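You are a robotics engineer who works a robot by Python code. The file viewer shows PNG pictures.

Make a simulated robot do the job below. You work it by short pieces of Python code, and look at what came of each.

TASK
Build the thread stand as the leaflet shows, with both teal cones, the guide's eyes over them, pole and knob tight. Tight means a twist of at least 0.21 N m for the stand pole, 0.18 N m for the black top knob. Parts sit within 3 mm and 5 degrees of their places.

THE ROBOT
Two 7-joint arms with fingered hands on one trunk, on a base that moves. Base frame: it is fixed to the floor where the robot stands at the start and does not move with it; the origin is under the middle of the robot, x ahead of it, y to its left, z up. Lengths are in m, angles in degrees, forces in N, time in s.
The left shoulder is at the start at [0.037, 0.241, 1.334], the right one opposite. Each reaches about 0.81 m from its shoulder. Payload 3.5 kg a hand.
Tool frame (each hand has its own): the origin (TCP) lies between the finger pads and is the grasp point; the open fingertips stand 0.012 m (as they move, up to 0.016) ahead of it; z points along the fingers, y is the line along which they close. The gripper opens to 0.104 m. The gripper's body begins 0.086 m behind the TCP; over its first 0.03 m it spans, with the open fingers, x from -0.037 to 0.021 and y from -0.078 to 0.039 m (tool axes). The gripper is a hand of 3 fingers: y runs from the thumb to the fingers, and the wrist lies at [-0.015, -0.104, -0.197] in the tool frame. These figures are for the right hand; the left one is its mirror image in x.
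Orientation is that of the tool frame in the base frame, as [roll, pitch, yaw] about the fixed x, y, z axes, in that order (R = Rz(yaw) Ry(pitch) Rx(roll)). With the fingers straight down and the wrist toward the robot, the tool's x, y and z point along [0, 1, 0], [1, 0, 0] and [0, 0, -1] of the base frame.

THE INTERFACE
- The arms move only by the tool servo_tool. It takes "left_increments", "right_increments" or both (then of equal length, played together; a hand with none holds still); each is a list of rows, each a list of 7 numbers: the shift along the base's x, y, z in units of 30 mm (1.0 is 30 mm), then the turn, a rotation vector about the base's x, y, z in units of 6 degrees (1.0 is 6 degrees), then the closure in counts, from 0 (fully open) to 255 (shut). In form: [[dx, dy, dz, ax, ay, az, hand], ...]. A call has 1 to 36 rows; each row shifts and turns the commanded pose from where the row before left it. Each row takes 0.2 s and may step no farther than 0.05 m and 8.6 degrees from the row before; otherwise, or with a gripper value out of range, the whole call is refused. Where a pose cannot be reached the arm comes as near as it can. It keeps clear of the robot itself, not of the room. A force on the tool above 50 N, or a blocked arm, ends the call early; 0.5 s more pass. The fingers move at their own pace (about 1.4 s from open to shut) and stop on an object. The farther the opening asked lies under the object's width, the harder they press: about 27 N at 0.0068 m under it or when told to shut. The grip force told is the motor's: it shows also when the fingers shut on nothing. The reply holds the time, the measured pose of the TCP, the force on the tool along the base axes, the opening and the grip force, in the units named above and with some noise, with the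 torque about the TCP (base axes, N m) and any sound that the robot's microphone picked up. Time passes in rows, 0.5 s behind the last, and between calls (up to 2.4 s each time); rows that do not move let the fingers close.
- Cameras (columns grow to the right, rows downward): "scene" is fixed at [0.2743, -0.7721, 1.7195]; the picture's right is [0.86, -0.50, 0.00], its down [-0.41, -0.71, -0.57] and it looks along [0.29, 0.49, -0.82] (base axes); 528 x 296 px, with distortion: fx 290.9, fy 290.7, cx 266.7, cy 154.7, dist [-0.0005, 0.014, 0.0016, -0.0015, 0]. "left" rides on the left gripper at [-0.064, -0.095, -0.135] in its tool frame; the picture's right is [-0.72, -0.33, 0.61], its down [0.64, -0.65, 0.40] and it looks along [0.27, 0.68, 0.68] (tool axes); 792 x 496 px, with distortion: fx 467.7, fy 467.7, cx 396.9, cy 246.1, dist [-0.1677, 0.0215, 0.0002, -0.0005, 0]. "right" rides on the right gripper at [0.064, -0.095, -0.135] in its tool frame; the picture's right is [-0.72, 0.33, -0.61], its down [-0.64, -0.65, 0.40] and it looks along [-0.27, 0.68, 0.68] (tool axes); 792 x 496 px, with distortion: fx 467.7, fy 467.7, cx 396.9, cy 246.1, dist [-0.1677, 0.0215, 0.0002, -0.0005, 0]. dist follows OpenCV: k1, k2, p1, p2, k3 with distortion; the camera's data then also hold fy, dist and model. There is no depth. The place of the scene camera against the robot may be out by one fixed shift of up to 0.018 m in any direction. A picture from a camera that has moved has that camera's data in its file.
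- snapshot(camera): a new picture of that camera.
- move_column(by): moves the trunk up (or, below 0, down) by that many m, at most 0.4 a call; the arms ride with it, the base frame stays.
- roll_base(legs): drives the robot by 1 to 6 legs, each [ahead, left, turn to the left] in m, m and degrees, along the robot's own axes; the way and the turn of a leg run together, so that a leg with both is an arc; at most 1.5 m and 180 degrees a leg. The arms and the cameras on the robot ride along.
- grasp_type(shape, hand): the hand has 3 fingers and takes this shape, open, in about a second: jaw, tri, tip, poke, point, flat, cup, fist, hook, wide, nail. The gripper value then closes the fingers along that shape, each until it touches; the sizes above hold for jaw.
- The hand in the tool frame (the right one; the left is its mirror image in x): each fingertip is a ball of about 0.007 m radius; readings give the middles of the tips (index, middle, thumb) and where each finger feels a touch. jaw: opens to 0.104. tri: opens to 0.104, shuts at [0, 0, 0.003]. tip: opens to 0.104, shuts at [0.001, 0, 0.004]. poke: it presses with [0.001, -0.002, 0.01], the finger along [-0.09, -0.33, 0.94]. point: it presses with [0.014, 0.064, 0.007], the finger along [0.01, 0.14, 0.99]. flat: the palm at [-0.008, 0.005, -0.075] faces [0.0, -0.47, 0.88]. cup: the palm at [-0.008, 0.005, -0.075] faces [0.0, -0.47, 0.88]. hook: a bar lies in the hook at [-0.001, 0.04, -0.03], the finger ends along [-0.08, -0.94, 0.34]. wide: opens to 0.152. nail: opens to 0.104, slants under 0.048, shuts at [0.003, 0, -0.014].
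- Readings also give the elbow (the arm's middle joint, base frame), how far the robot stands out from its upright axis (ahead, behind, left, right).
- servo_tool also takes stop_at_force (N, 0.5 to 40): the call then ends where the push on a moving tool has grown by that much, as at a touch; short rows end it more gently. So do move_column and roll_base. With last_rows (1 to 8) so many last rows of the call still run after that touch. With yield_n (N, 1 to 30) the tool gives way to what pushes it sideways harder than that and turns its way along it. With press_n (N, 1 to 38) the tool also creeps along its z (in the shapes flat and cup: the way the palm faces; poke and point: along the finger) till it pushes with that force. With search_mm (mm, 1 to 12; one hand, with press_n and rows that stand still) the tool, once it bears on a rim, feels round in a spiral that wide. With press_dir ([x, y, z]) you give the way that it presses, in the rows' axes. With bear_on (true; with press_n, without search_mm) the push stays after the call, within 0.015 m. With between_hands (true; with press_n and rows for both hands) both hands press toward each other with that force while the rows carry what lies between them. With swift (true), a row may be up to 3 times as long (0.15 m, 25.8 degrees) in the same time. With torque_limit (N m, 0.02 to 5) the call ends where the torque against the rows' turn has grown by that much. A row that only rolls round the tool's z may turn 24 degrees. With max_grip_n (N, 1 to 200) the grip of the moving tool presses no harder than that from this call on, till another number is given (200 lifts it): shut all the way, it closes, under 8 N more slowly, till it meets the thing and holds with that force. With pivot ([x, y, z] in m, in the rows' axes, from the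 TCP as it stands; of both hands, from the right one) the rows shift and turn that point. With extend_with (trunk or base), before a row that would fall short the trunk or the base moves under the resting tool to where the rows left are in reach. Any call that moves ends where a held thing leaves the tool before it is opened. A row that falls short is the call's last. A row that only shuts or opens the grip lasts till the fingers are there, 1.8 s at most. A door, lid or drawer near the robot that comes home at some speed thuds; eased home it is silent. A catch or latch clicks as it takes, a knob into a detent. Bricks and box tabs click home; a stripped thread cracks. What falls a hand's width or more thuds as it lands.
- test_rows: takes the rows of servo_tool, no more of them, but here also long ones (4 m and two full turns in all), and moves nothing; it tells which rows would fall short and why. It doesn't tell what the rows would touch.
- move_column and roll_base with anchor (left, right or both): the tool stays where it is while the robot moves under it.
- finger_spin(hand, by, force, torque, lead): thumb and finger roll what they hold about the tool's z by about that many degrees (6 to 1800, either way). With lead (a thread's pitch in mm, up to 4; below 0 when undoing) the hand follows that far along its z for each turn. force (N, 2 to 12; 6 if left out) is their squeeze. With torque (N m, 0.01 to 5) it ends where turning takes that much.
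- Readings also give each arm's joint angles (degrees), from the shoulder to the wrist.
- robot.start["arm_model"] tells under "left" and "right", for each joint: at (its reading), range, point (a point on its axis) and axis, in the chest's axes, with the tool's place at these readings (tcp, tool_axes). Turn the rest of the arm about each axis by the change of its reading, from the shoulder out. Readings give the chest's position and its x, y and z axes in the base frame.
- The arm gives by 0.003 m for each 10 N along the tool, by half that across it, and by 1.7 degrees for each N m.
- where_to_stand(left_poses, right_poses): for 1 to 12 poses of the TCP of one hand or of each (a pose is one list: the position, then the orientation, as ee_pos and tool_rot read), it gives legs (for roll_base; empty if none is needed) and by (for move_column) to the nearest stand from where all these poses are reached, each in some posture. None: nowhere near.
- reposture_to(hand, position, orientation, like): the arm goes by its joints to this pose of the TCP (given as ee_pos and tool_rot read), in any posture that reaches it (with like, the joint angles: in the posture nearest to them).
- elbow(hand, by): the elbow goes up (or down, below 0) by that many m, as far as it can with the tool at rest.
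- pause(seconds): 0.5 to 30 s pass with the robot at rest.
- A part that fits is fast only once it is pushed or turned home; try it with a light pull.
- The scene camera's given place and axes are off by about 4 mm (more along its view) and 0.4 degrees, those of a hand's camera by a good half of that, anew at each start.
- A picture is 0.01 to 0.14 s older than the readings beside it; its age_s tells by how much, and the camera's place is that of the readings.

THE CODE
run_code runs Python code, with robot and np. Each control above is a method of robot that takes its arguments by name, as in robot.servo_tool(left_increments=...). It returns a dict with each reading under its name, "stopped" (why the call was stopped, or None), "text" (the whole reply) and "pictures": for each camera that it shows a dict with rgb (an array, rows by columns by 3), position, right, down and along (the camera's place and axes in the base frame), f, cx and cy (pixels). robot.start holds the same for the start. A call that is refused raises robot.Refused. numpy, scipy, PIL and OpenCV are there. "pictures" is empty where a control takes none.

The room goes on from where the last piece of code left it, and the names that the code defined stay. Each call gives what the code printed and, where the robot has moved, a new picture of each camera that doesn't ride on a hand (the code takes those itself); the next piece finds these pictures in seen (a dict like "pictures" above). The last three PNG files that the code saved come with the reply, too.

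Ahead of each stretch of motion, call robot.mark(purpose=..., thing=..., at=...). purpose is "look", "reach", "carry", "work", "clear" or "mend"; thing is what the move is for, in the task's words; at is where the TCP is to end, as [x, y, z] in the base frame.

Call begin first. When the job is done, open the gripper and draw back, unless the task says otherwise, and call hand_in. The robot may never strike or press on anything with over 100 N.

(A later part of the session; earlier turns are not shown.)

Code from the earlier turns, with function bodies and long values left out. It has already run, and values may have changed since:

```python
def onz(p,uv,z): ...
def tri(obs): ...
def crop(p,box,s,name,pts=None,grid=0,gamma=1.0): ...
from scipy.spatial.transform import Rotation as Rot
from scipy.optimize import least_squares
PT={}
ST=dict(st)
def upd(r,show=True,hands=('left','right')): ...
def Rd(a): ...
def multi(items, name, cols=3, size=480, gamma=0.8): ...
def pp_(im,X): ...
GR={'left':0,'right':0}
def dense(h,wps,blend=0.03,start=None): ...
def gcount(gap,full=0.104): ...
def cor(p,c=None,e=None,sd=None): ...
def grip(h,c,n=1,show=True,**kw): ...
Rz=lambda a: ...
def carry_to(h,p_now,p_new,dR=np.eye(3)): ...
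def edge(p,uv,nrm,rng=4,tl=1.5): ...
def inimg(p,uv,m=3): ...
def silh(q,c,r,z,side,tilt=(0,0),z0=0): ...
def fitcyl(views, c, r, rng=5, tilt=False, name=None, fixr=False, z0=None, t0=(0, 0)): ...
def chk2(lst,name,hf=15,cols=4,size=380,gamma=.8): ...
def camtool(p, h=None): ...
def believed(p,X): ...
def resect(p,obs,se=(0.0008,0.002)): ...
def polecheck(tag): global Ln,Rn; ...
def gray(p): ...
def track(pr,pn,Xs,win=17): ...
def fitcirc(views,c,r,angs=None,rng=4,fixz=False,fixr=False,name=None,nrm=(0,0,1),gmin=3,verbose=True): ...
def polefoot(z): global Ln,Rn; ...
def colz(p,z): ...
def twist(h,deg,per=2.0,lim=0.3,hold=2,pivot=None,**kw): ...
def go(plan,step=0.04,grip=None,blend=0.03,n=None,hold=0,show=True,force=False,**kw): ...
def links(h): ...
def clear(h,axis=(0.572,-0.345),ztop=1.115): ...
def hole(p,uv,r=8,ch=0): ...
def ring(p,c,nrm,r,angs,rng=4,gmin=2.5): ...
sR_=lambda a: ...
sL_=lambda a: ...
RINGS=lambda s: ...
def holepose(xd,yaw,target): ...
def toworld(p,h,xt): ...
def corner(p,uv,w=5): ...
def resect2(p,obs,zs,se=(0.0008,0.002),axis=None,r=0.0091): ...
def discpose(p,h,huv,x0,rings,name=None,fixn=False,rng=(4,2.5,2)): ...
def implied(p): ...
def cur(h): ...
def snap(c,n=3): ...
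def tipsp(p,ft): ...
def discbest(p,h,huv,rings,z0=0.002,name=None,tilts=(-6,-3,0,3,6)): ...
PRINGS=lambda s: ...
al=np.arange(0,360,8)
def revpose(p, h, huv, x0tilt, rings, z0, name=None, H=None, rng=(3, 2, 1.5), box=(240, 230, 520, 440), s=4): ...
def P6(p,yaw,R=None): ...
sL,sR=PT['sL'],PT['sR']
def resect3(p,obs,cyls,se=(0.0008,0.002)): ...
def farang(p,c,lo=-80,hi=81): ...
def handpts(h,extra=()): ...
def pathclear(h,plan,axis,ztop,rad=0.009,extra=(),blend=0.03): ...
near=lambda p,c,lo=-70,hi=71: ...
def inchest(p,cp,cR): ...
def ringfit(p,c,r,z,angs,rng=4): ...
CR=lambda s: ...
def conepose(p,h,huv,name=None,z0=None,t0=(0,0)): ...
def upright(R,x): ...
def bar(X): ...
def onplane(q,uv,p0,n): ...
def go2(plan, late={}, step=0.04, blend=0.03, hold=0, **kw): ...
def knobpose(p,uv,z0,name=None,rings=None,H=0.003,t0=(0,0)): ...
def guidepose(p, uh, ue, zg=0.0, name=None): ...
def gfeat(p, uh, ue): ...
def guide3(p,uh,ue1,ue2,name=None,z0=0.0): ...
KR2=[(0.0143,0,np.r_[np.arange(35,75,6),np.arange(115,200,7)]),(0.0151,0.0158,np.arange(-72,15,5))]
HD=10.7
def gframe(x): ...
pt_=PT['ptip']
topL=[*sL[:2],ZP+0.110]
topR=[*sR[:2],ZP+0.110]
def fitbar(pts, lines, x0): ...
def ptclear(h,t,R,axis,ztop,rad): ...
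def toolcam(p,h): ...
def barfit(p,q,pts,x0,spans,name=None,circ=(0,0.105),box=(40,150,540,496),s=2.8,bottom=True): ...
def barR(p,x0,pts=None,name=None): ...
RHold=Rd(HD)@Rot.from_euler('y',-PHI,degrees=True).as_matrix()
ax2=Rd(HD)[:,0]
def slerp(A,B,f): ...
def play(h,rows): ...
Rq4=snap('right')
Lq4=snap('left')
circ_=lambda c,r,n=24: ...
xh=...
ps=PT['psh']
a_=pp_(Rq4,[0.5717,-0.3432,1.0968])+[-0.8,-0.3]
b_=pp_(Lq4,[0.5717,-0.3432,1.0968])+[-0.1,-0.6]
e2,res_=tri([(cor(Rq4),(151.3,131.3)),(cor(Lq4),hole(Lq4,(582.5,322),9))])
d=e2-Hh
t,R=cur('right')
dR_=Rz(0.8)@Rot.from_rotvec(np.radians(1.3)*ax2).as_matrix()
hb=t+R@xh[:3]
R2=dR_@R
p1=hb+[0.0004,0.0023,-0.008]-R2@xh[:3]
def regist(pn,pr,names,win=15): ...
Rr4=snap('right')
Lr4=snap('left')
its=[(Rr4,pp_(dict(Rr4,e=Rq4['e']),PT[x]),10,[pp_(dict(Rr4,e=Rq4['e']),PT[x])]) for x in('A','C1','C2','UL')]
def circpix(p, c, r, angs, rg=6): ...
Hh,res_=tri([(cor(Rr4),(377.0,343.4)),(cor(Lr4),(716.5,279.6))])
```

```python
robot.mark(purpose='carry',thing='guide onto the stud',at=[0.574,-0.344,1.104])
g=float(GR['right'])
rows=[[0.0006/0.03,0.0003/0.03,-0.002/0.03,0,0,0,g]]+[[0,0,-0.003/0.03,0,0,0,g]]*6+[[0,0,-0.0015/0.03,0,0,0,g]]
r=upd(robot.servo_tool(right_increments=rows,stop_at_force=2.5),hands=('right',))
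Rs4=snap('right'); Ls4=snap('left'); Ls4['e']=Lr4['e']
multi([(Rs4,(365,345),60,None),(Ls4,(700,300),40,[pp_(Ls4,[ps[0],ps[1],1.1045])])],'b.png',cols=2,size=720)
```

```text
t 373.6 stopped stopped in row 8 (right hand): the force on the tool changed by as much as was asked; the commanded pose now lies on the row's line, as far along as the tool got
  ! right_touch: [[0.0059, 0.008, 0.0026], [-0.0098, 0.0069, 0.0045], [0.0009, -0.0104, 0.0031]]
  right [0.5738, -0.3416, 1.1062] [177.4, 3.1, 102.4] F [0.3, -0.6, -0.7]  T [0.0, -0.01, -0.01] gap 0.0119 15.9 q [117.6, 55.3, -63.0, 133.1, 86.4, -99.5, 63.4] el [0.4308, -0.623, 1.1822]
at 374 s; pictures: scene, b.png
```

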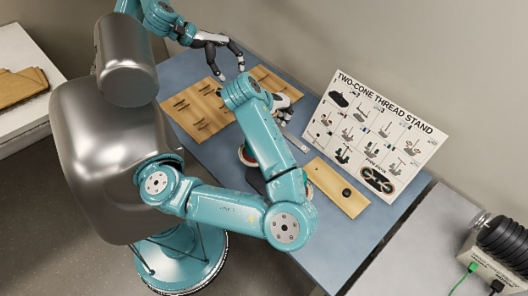

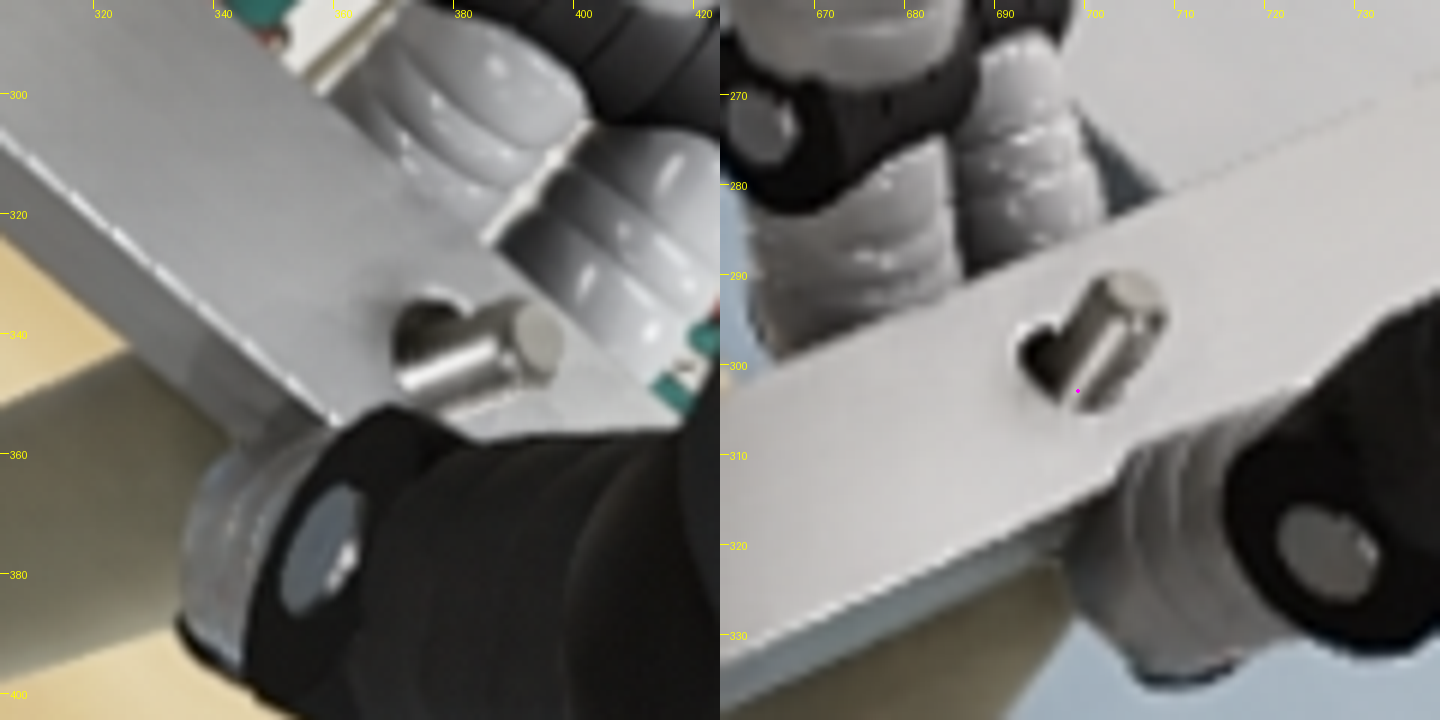

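```python
robot.mark(purpose='clear',thing='guide',at=[0.574,-0.342,1.16])
grip('right',gcount(0.036),1)
Rt4=snap('right'); Lt4=snap('left'); Lt4['e']=Lr4['e']
crop(Rt4,(0,0,792,496),1.7,'a.png',pts=[pp_(Rt4,PT[n]) for n in('C1','C2','UL','ptip')]+[pp_(Rt4,[*s_[:2],1.1045]) for s_ in(sL,sR)],grid=50,gamma=.9)
crop(Lt4,(480,200,792,496),4,'b.png',pts=[pp_(Lt4,PT[n]) for n in('C1','C2','ptip')]+[pp_(Lt4,[*s_[:2],1.1045]) for s_ in(sL,sR,ps)],grid=20,gamma=.9)
```

```text
t 375.0 stopped None
  right [0.5739, -0.3413, 1.1064] [177.4, 3.1, 102.4] F [-0.8, 0.7, 0.8] [-0.19, -0.26, -0.28] T [0.0, -0.03, -0.02] gap 0.0359 0.0 q [117.6, 55.3, -63.0, 133.0, 86.4, -99.5, 63.5] el [0.4308, -0.623, 1.1822]
at 375 s; pictures: scene, a.png, b.png
```

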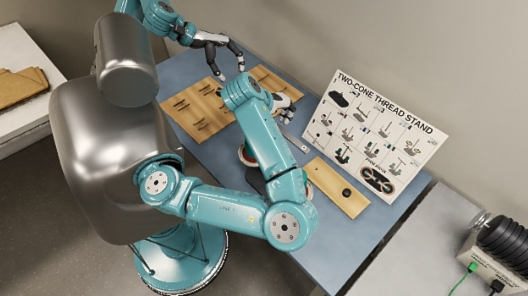

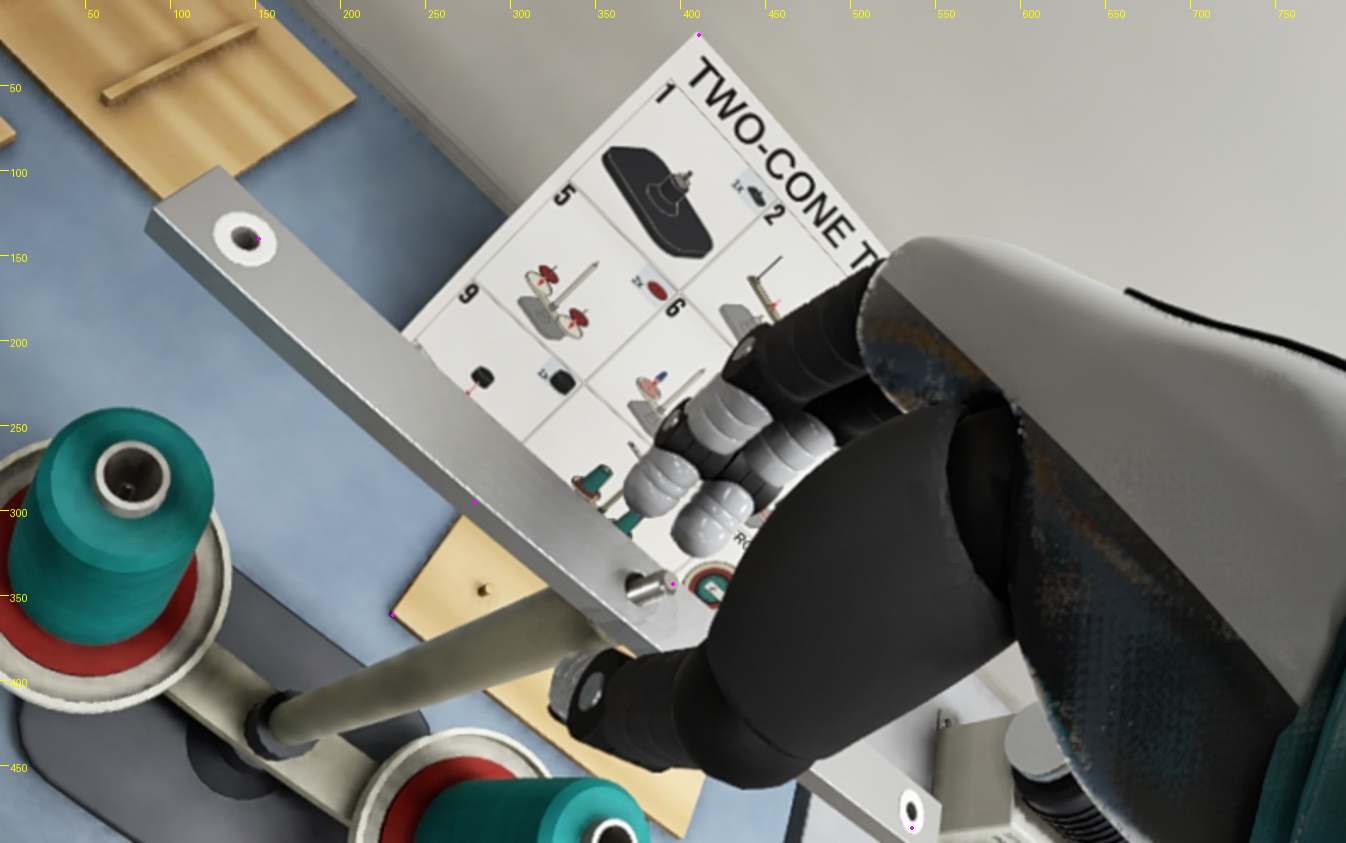

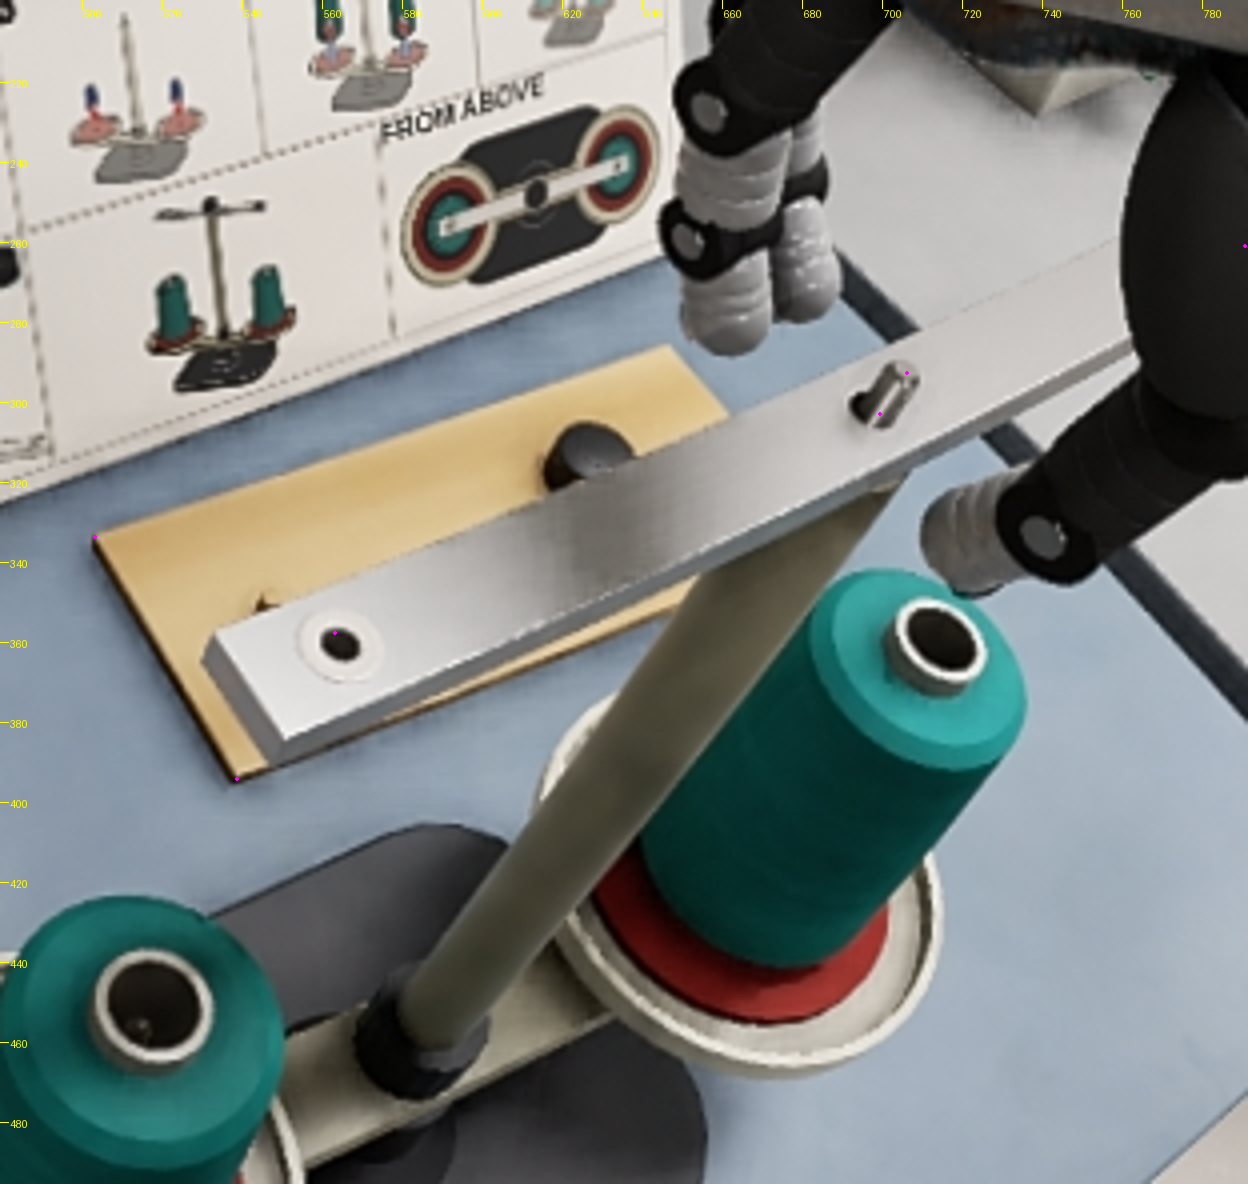

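```python
tR,RR=cur('right')
gK0=np.array([0.7725,-0.5178,0.803])
planR=[(tR+[0,0,0.055],RR),(np.array([0.70,-0.42,1.16]),Rd(30)),(np.array([0.775,-0.515,1.06]),Rd(45)),(gK0+[0,0,0.12],Rd(45)),(gK0+[0,0,0.055],Rd(45))]
def barclear(h,plan,blend=0.03,skip=0):
    P_,Q,L=dense(h,plan,blend,None); best=(9,)
    B=[np.array([ps[0],ps[1],1.1005])+s*ax2 for s in np.arange(-0.12,0.121,0.01)]
    for i in range(skip,400,4):
        R=Q[i].as_matrix()
        for p,r in handpts(h):
            X=P_[i]+R@p; d=min(np.linalg.norm(X-b) for b in B)-r-0.01
            if d<best[0]: best=(round(d,3),P_[i].round(3),p)
    return best
print(barclear('right',planR,0.025,40),pathclear('right',planR,sR,0.976,0.03))
robot.mark(purpose='reach',thing='black top knob',at=[float(v) for v in gK0])
r=go({'right':planR},step=0.04,blend=0.025)
r=upd(robot.grasp_type(shape='tip',hand='right'),show=False); GR['right']=0
r=upd(robot.grasp_type(shape='tip',hand='left')); GR['left']=0
Ru=snap('right'); Lu=snap('left')
crop(Ru,(150,200,500,496),3,'a.png',pts=[pp_(Ru,PT['knob'])],grid=20,gamma=.7)
crop(Lu,(480,200,792,496),4,'b.png',pts=[pp_(Lu,PT[n]) for n in('C1','C2','ptip')]+[pp_(Lu,[*s_[:2],1.1045]) for s_ in(sL,sR,ps)],grid=20,gamma=.9)
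```

```text
(np.float64(0.037), array([ 0.605, -0.36 ,  1.16 ]), array([ 0.  , -0.03,  0.  ])) (np.float64(0.059), array([ 0.772, -0.518,  0.862]), array([ 0.064, -0.095, -0.135]))
t 378.6 stopped None
  right [0.7723, -0.5197, 0.8576] [179.9, 0.0, 134.7] F [0.5, -0.1, 0.2]  T [-0.02, 0.0, -0.04] gap 0.0359 0.1 q [77.6, 55.7, -62.2, 68.3, 97.7, -62.0, -40.1] el [0.4289, -0.6247, 1.0553]
t 380.4 stopped None
  left [0.5375, -0.1544, 1.1691] [180.0, 40.1, 100.5] F [-0.9, -0.1, -0.4]  T [-0.01, 0.0, -0.01] gap 0.104 0.1 q [141.6, 34.9, -81.1, 132.9, 84.9, -73.7, 131.9] el [0.4337, 0.2424, 1.2922]
  right [0.7722, -0.5195, 0.858] [179.9, 0.0, 134.7] F [0.8, -0.2, -0.9]  T [-0.02, 0.0, -0.01] gap 0.0954 0.1 q [77.6, 55.7, -62.2, 68.4, 97.7, -62.0, -40.0] el [0.4289, -0.6247, 1.0553]
at 381 s; pictures: scene, a.png, b.png
```

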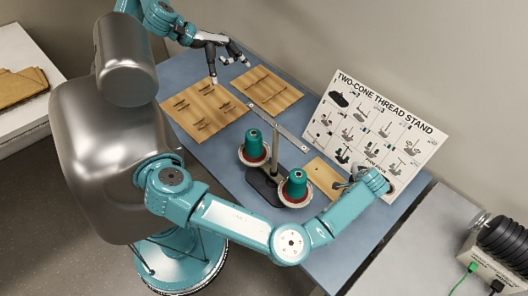

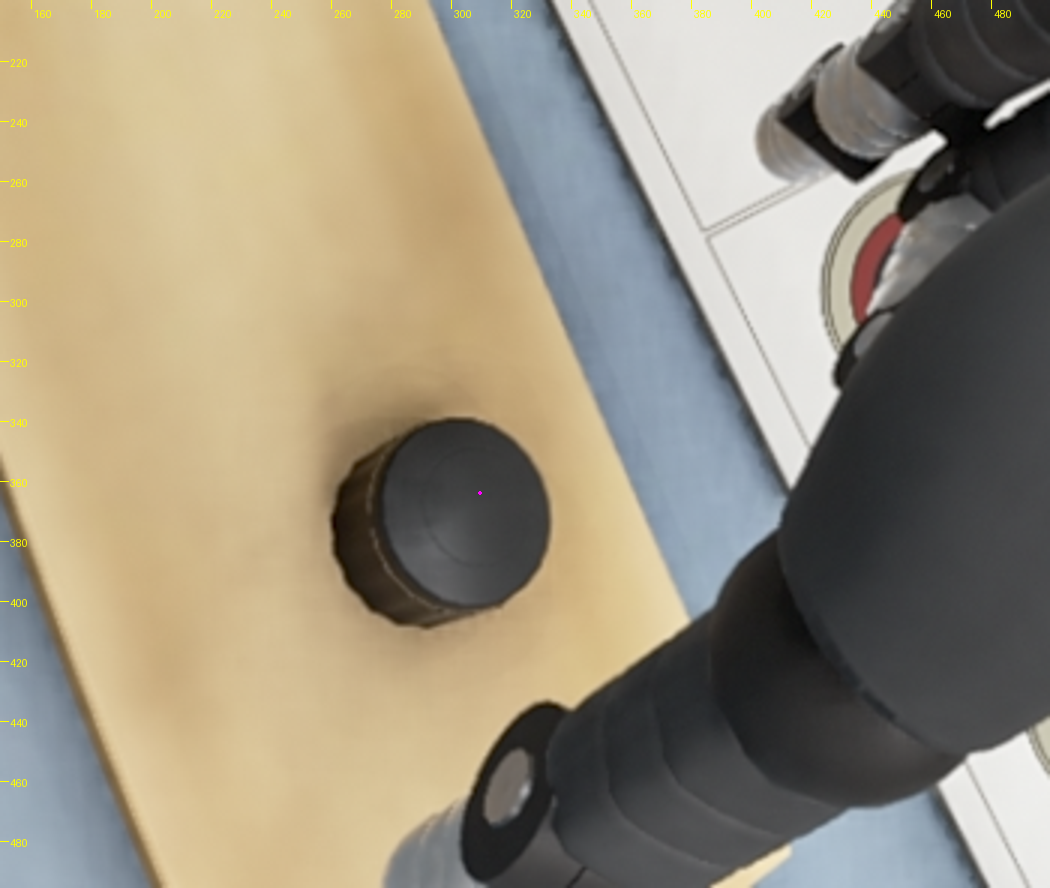

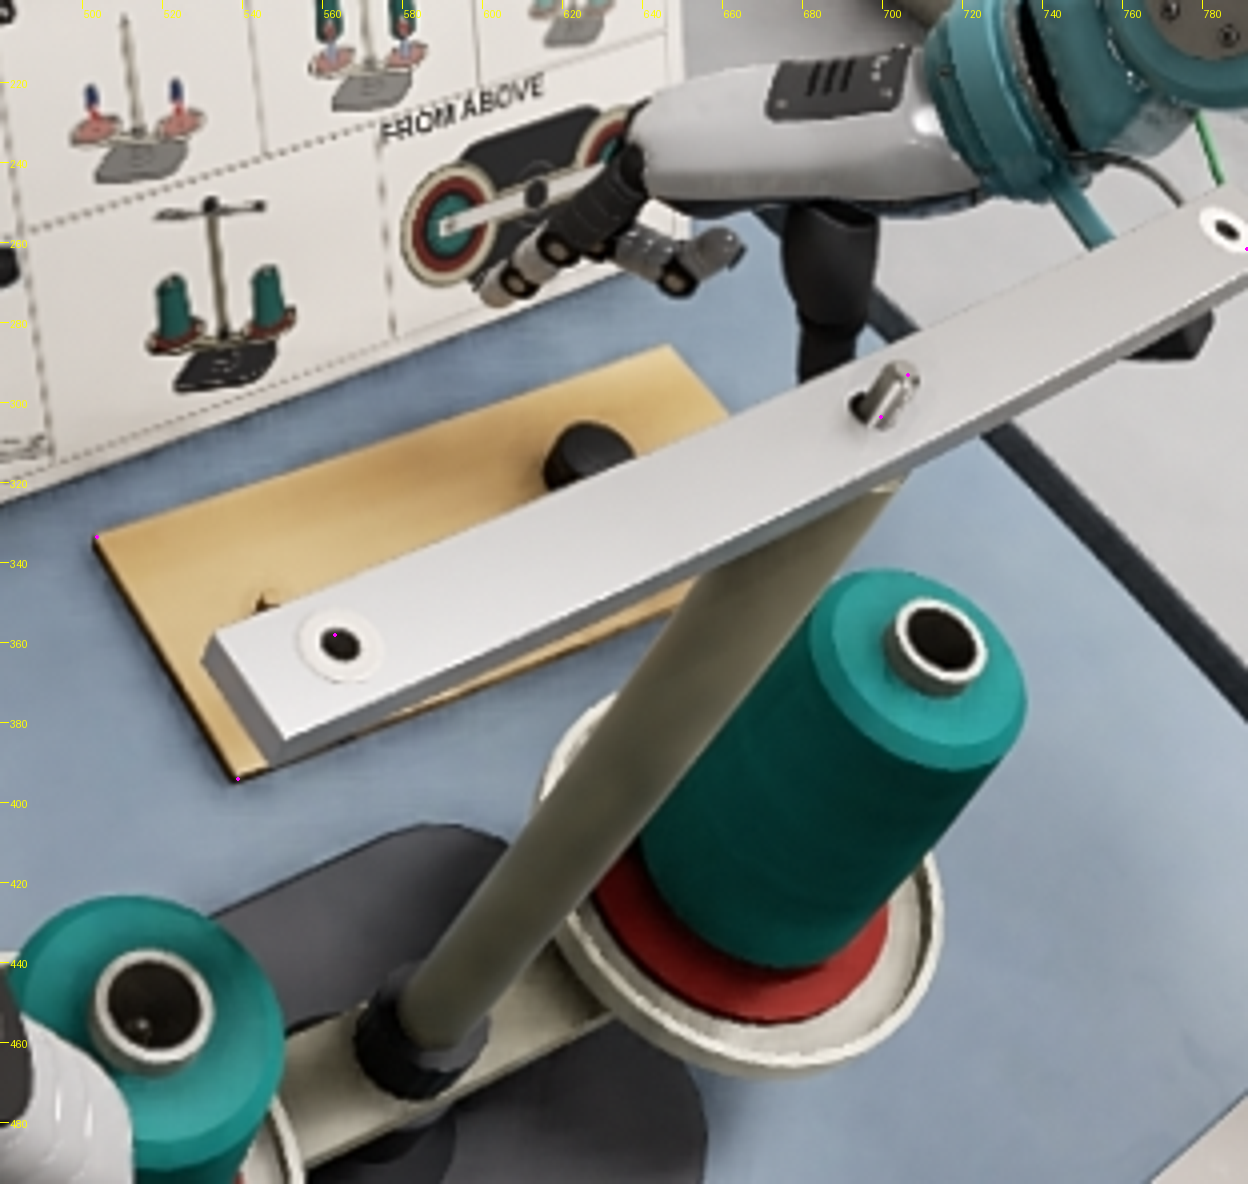

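```python
resect(Lu,[('C1',(503.0,333.8)),('C2',(538.7,394.0)),('LL',(423.3,345.6)),('UL',(379.6,119.2)),('ptip',(705.5,291.7))],se=(0.002,0.003))
E2=onz(cor(Lu),hole(Lu,(564.7,360.3),9),1.1045); E1=onz(cor(Lu),hole(Lu,(786,257),5),1.1045); d=E2-E1
print(E2-sL,E1-sR,np.linalg.norm(d),'heading',np.degrees(np.arctan2(-d[0],d[1])))
xk,bk=knobpose(Ru,(305,371),0.052,None,H=0.001)
t,R=Ru['tcp']['right']; print(t+R@xk[:3],t+R@bk)
kb=t+R@((xk[:3]+bk)/2); gK=np.array([kb[0],kb[1],(t+R@bk)[2]+0.0125])-Rd(45)@[0.0012,-0.002,0]; print(gK)
pH_=believed(Lu,np.array([ps[0],ps[1],1.1005])+0.095*ax2)-RHold@[-0.0005,-0.0015,0.0035]; print(pH_)
robot.mark(purpose='reach',thing='black top knob (left hand: end of the guide, to hold it in line)',at=[float(v) for v in gK])
r=go({'left':[(pH_-RHold[:,2]*0.045,RHold),(pH_,RHold)],'right':[(gK+[0,0,0.03],Rd(45)),(gK,Rd(45))]},step=0.016,blend=0.01,grip={'right':gcount(0.046),'left':gcount(0.036)})
Rv=snap('right'); Lv=snap('left')
xk,bk=knobpose(Rv,(380,338),-0.003,'a.png')
crop(Lv,(280,100,792,496),2.6,'b.png',pts=[pp_(Lv,PT[n]) for n in('C1','C2','ptip','UL','LL')]+[pp_(Lv,[*s_[:2],1.1045]) for s_ in(sL,sR,ps)],grid=20,gamma=.9)
```

```text
resect [-1.1 -0.1 -0.7] [-0.02 -0.12 -0.06] [ 0.2 -0.2 -0.1  0.1 -0.  -0.4 -0.1  0.1  0.   0.2]
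[-0.0026 -0.0002  0.1382] [0.0037 0.0011 0.1381] 0.20976373711530993 heading 12.467622017500217
top(tool) [ 0.0023 -0.0022  0.052 ] tilt [-0.54 -0.67] bottom [ 0.0021 -0.0021  0.0678] n 54 med 0.09
[ 0.7701 -0.5184  0.8053] [ 0.7704 -0.5184  0.7895]
[ 0.7725 -0.5178  0.802 ]
[ 0.5557 -0.2468  1.1033]
t 383.7 stopped None
  left [0.5569, -0.2468, 1.1061] [180.0, 40.1, 100.5] F [-0.4, -0.1, 0.8]  T [-0.02, 0.0, -0.01] gap 0.0354 0.0 q [135.3, 14.9, -89.6, 125.9, 68.2, -72.8, 145.5] el [0.4868, 0.1401, 1.2842]
  right [0.7703, -0.5184, 0.8041] [180.0, 0.1, 135.2] F [0.3, 0.2, 0.2]  T [-0.01, -0.03, 0.02] gap 0.0458 0.1 q [71.6, 53.5, -61.7, 65.0, 98.1, -56.9, -45.0] el [0.429, -0.6186, 1.0301]
top(tool) [-0.0001 -0.0023 -0.0024] tilt [ 0.12 -1.39] bottom [-0.0005 -0.0023  0.0134] n 54 med 0.15
at 384 s; pictures: scene, a.png, b.png
```

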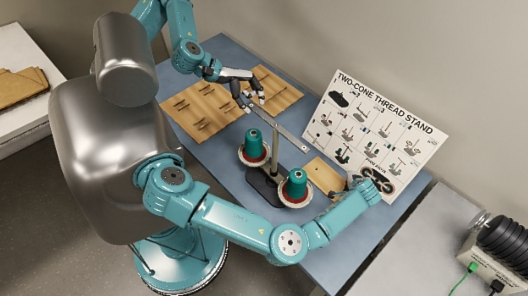

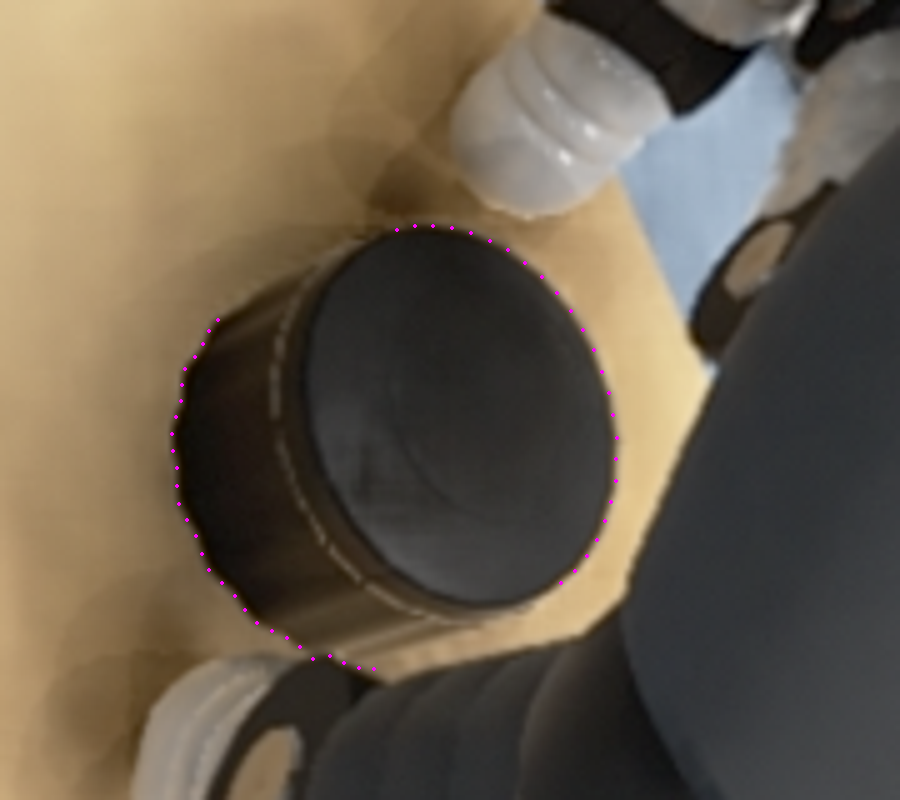

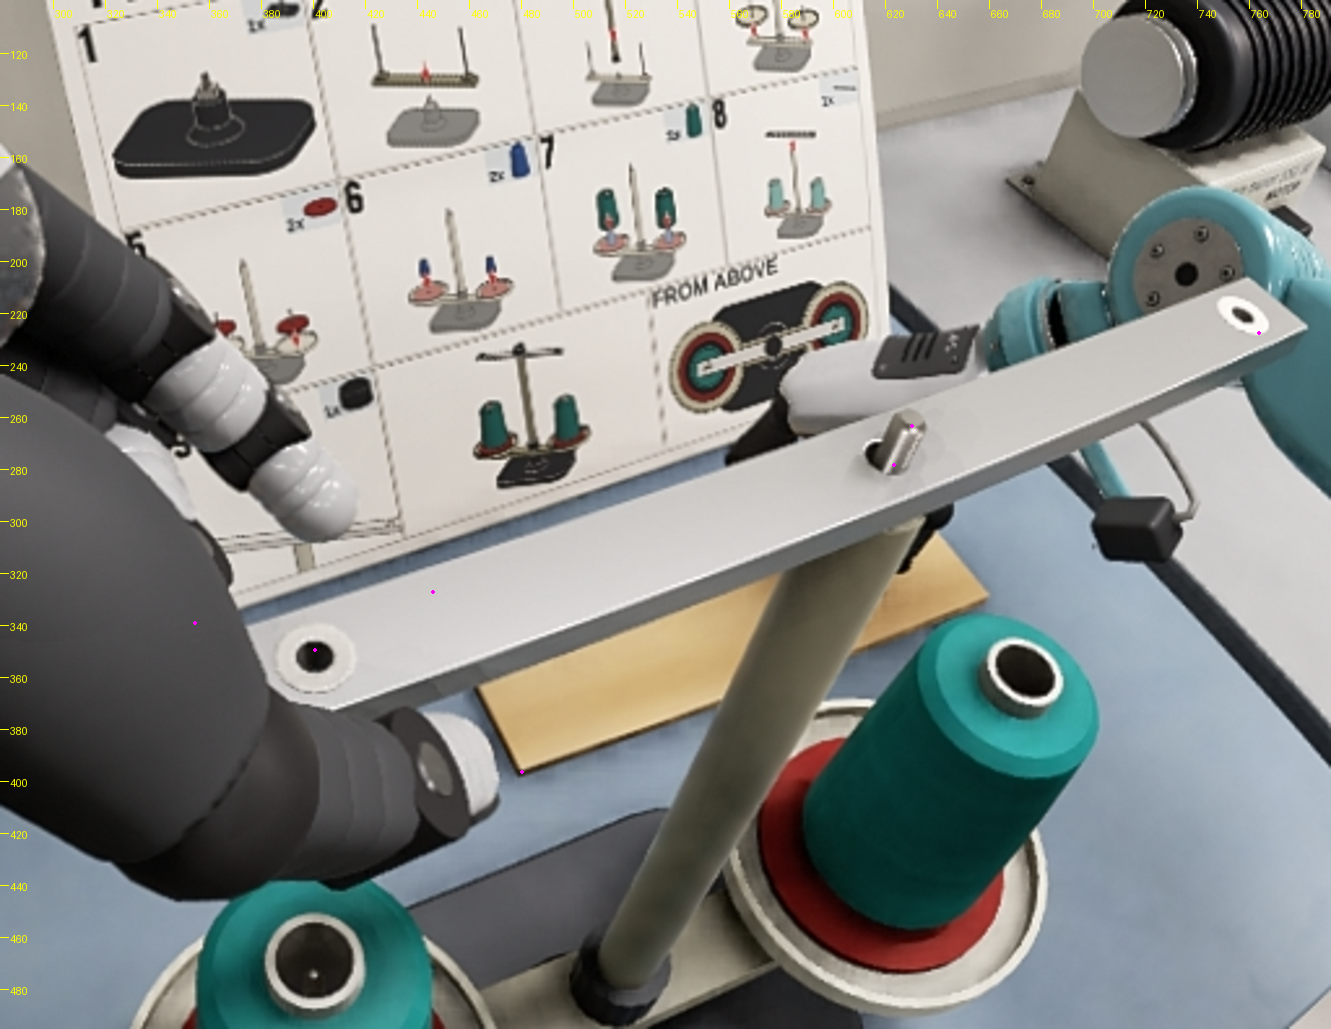

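```python
def conetop(p,c): 
    x=fitcirc([(p,al)],c,0.0088,rng=3,fixz=True,fixr=True,verbose=False); return pp_(p,x[:3])
uL=conetop(Lv,topL); uR=conetop(Lv,topR); print(uL,pp_(Lv,topL),uR,pp_(Lv,topR))
its=[(Lv,pp_(Lv,PT[x]),12,[pp_(Lv,PT[x])]) for x in('C2','UL','ptip','UR')]+[(Lv,uL,25,[pp_(Lv,sL),uL]),(Lv,uR,25,[pp_(Lv,sR),uR])]
print([np.round(i[1],1).tolist() for i in its]); multi(its,'a.png',cols=3,size=400)
```

```text
[400.4731 469.0073] [400.367  469.6267] [673.9001 357.7653] [673.0334 360.0372]
[[480.4, 396.3], [294.9, 83.1], [630.4, 263.2], [605.1, 38.1], [400.5, 469.0], [673.9, 357.8]]
at 384 s; pictures: a.png
```

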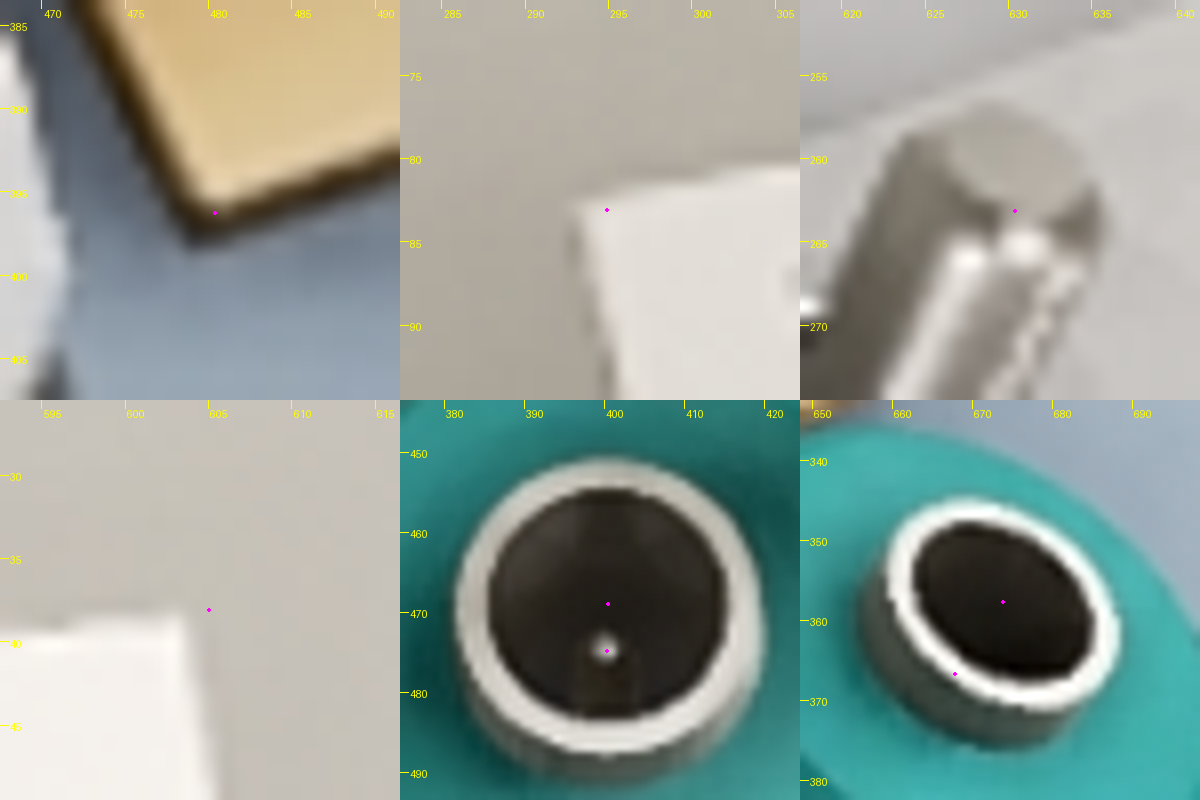

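```python
resect(Lv,[('C2',(480.1,396.2)),('UL',(293.2,82.4)),('ptip',(630.3,260.3)),('sL',(400.1,474.5)),('UR',(603.4,38.1)),(np.array(topR)+[0.0002,0.0004,0.0008],(673.9,357.8))],se=(0.002,0.003))
def eyes(p,u2,u1,z=1.1047):
    a=fitcirc([(p,al)],onz(cor(p),u2,z),0.0027,rng=2.5,fixz=True,verbose=False)[:3]; b=fitcirc([(p,al)],onz(cor(p),u1,z),0.0027,rng=2.5,fixz=True,verbose=False)[:3]; d=a-b
    print('left eye off',np.round((a-sL)[:2]*1000,1),'right eye off',np.round((b-sR)[:2]*1000,1),'len %.4f heading %.2f'%(np.linalg.norm(d),np.degrees(np.arctan2(-d[0],d[1])))); return a,b
E2,E1=eyes(Lv,(400.7,351.8),(757.5,221))
t,R=Lv['tcp']['left']; mid_=E2+(E1-E2)*(0.01/0.21)-[0,0,0.0042]
print('bar middle in tool',R.T@(believed(Lv,mid_)-t),'tips world',[toworld(Lv,'left',x) for x in ST['left_fingertips']],mid_)
```

```text
resect [-0.3  0.  -1.8] [ 0.01 -0.15 -0.17] [-0.   0.   0.3  0.4  0.3 -0.1 -0.1  0.1  0.3 -0.6 -0.7  0.1]
left eye off [-2.4  0.2] right eye off [3.3 2.3] len 0.2088 heading 12.35
bar middle in tool [ 0.0005 -0.0049  0.0037] tips world [array([ 0.5811, -0.2453,  1.1009]), array([ 0.5456, -0.2109,  1.1341]), array([ 0.5312, -0.2536,  1.1008])] [ 0.5519 -0.2498  1.1005]
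at 384 s; pictures: none, as the robot has not moved
```

```python
GR['left']=GR['right']=255
rows=[[0,0,0,0,0,0,255.]]*3
r=upd(robot.servo_tool(left_increments=rows,right_increments=rows,max_grip_n=8))
Rw=snap('right'); Lw=snap('left'); Lw['e']=Lv['e']
print(pp_(Lw,PT['ptip']),pp_(Lv,PT['ptip']))
crop(Lw,(280,100,792,496),2.6,'b.png',pts=[pp_(Lw,PT[n]) for n in('C2','ptip')]+[pp_(Lw,[*s_[:2],1.1047]) for s_ in(sL,sR)],grid=20,gamma=.9)
xk,bk=knobpose(Rw,(378,341),-0.0025,'a.png',KR2)
```

```text
t 385.8 stopped None
  ! left_touch: [[-0.0001, 0.0097, 0.0027], -, [-0.0006, -0.0078, 0.0026]]
  ! right_touch: [[-0.0011, 0.0146, 0.0036], -, [-0.0007, -0.0151, 0.0019]]
  left [0.5569, -0.2469, 1.106] [180.0, 40.1, 100.5] F [0.1, -1.0, 0.4] [-0.01, -0.28, 0.1] T [0.01, -0.03, -0.02] gap 0.0159 8.4 q [135.3, 14.9, -89.6, 125.9, 68.2, -72.8, 145.5] el [0.4868, 0.1401, 1.2842]
  right [0.7704, -0.5186, 0.8038] [180.0, 0.1, 135.2] F [-1.0, -0.2, -0.1] [0.04, -0.07, -0.06] T [-0.02, 0.01, 0.01] gap 0.0251 7.0 q [71.5, 53.4, -61.7, 64.9, 98.1, -56.9, -45.0] el [0.429, -0.6186, 1.0301]
[630.4626 260.0353] [630.5883 260.2022]
top(tool) [ 0.008  -0.0157 -0.0136] tilt [-36.33  -7.24] bottom [ 0.0061 -0.0064 -0.001 ] n 38 med 0.60
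at 386 s; pictures: scene, b.png, a.png
```

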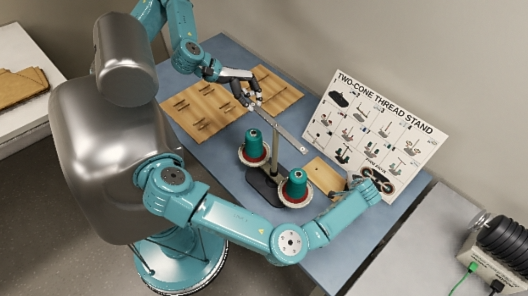

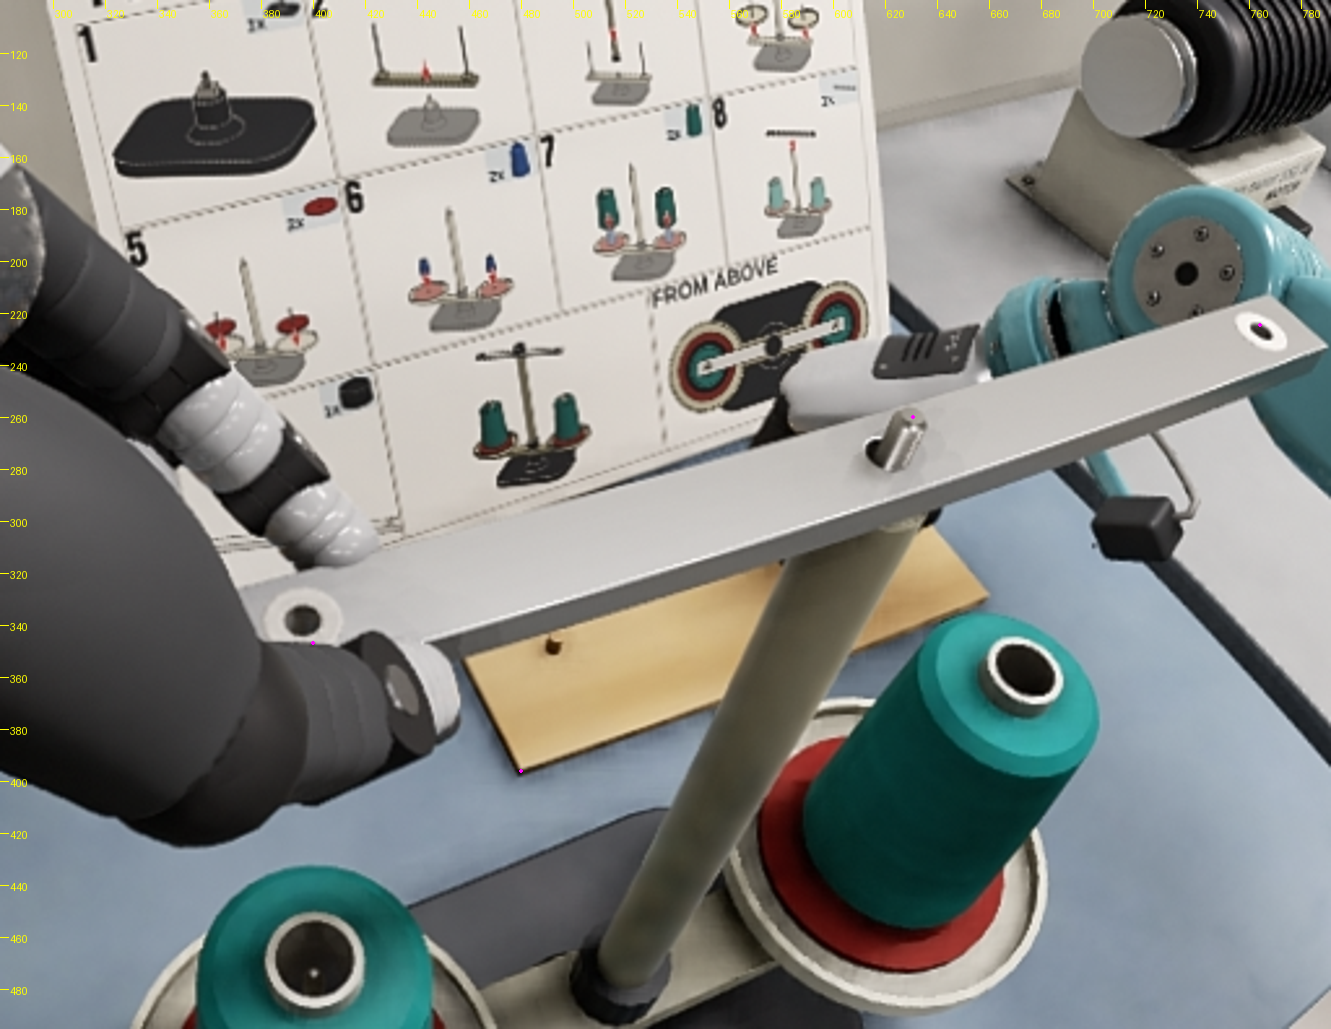

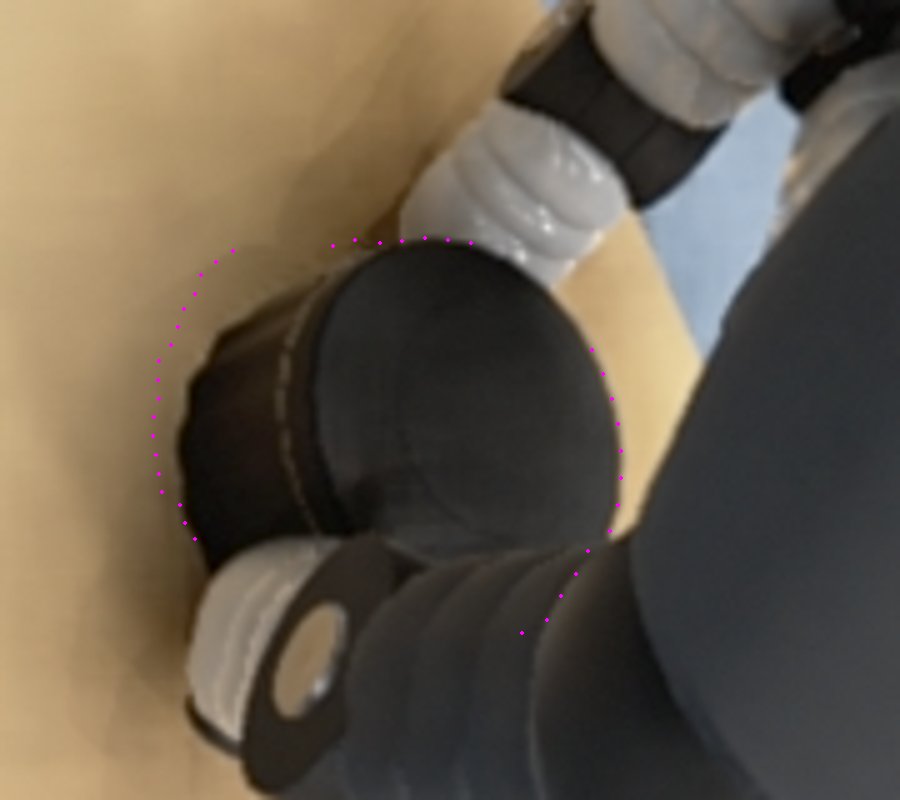

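```python
xk,bk=knobpose(Rw,(383,345),-0.0025,'a.png',KR2,H=0.001)
print(ST['right_fingertips'],ST['left_fingertips'])
E2,E1=eyes(Lw,(396.5,338),(764.3,226.6))
u2=pp_(Lw,E2); u1=pp_(Lw,E1)
def solve2(p,u2,u1):
    def W(x,s): return np.array([x[0],x[1],1.1047+abs(x[3])*0.009])+s*np.array([-np.sin(x[2])*np.cos(x[3]),np.cos(x[2])*np.cos(x[3]),np.sin(x[3])])
    s=least_squares(lambda x:np.r_[(pp_(p,W(x,0.105))-u2)/0.4,(pp_(p,W(x,-0.105))-u1)/0.4,(x[:2]-ps[:2])/0.0005],[ps[0],ps[1],np.radians(10.7),0.001],x_scale=.001)
    print('centre off',np.round((s.x[:2]-ps[:2])*1000,1),'heading %.2f left end up %.2f'%tuple(np.degrees(s.x[2:])),s.fun.round(1))
solve2(Lw,u2,u1)
E2v,E1v=eyes(Lv,(400.7,351.8),(757.5,221)); solve2(Lv,pp_(Lv,E2v),pp_(Lv,E1v))
```

```text
top(tool) [-0.0009 -0.0033 -0.0029] tilt [-0.21  0.02] bottom [-0.0009 -0.0032  0.0129] n 37 med 0.15
[[0.0007, 0.0191, 0.0038], [-0.0091, -0.0036, -0.0542], [-0.0003, -0.021, 0.003]] [[0.0001, 0.015, 0.0035], [0.0091, -0.0034, -0.054], [0.0002, -0.0134, 0.0027]]
left eye off [3.9 0.8] right eye off [-2.1  1.3] len 0.2083 heading 9.11
centre off [0.9 0.4] heading 9.48 left end up 0.59 [0.2 0.3 0.2 0.5 1.9 0.8]
left eye off [-2.4  0.2] right eye off [3.3 2.3] len 0.2088 heading 12.35
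centre off [0.5 0.8] heading 12.56 left end up 0.37 [0.4 0.1 0.2 0.2 1.1 1.5]
at 386 s; pictures: a.png
```

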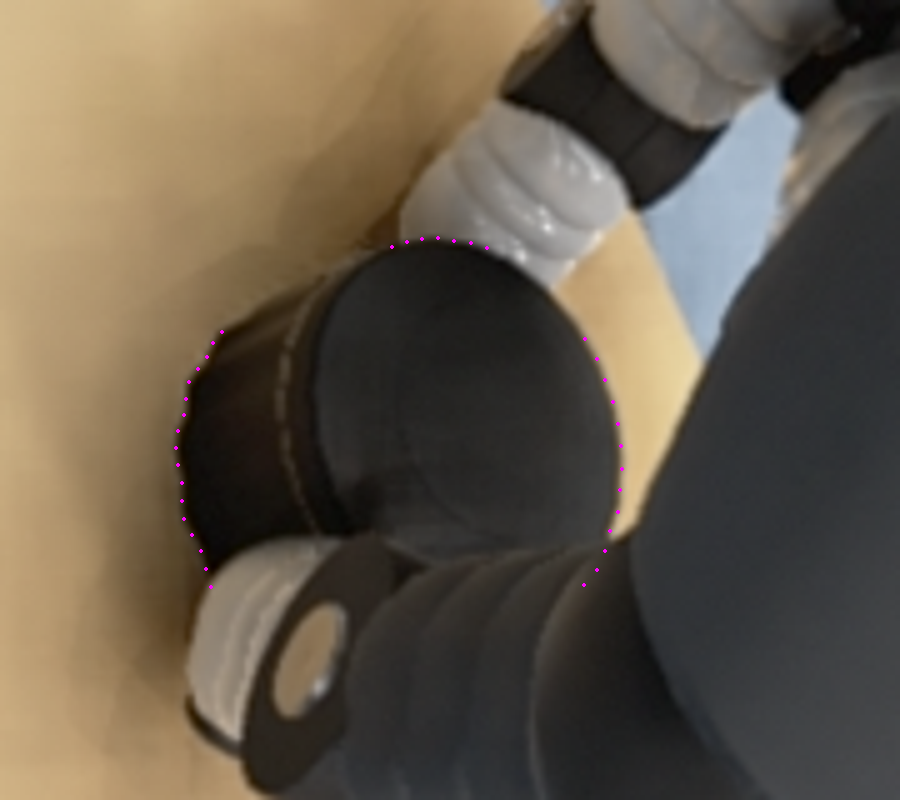

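```python
tR,RR=cur('right'); tL,RL=cur('left')
hK=np.array([pt_[0],pt_[1],1.1145+0.008])-Rd(45)@bk+[0,-0.001,0]; print(hK)
planR=[(tR+[0,0,0.10],Rd(45)),(np.array([0.775,-0.515,1.06]),Rd(45)),(np.array([0.69,-0.42,1.165]),Rd(45)),(hK+[0,0,0.03],Rd(45)),(hK,Rd(45))]
planL=[(tL-Rd(HD)[:,1]*0.0023-[0,0,0.0005],RL)]
print(barclear('right',planR[:4],0.025))
robot.mark(purpose='carry',thing='black top knob to the stud',at=[float(v) for v in hK])
r=go({'right':planR,'left':planL},step=0.035,blend=0.02)
print(clear('right'))
Rx=snap('right'); Lx=snap('left')
crop(Rx,(0,0,792,496),1.7,'a.png',pts=[pp_(Rx,PT[n]) for n in('A','B','C1','C2','LL','UL','ptip')]+[pp_(Rx,[*s_[:2],1.1047]) for s_ in(sL,sR,ps)]+[pp_(Rx,topL),pp_(Rx,topR)],grid=50,gamma=.8)
crop(Lx,(280,100,792,496),2.6,'b.png',pts=[pp_(Lx,PT[n]) for n in('C2','ptip')]+[pp_(Lx,[*s_[:2],1.1047]) for s_ in(sL,sR)],grid=20,gamma=.8)
```

```text
[ 0.5733 -0.3414  1.1354]
(np.float64(0.043), array([ 0.6  , -0.359,  1.165]), array([ 0.  , -0.03,  0.  ]))
t 390.2 stopped None
  ! left_touch: [[-0.0002, 0.01, 0.0037], -, [0.0, -0.0078, 0.0033]]
  ! right_touch: [[-0.0014, 0.0151, 0.0041], -, [-0.0009, -0.014, 0.0019]]
  right [0.5731, -0.3398, 1.1331] [180.0, 0.2, 135.2] F [0.1, -0.1, 0.3]  T [0.0, -0.02, -0.01] gap 0.0235 7.9 q [112.9, 58.2, -55.7, 119.8, 104.0, -89.7, 23.6] el [0.4225, -0.6329, 1.1676]
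  left [0.5535, -0.2481, 1.1037] [180.0, 40.1, 100.5] F [0.4, -1.5, 0.1]  T [-0.06, 0.0, 0.03] gap 0.0159 8.3 q [135.6, 14.8, -89.2, 126.2, 68.5, -73.3, 145.8] el [0.4858, 0.1427, 1.2844]
(np.float64(0.188), array([ 0.5339, -0.4032,  1.2892]))
at 390 s; pictures: scene, a.png, b.png
```

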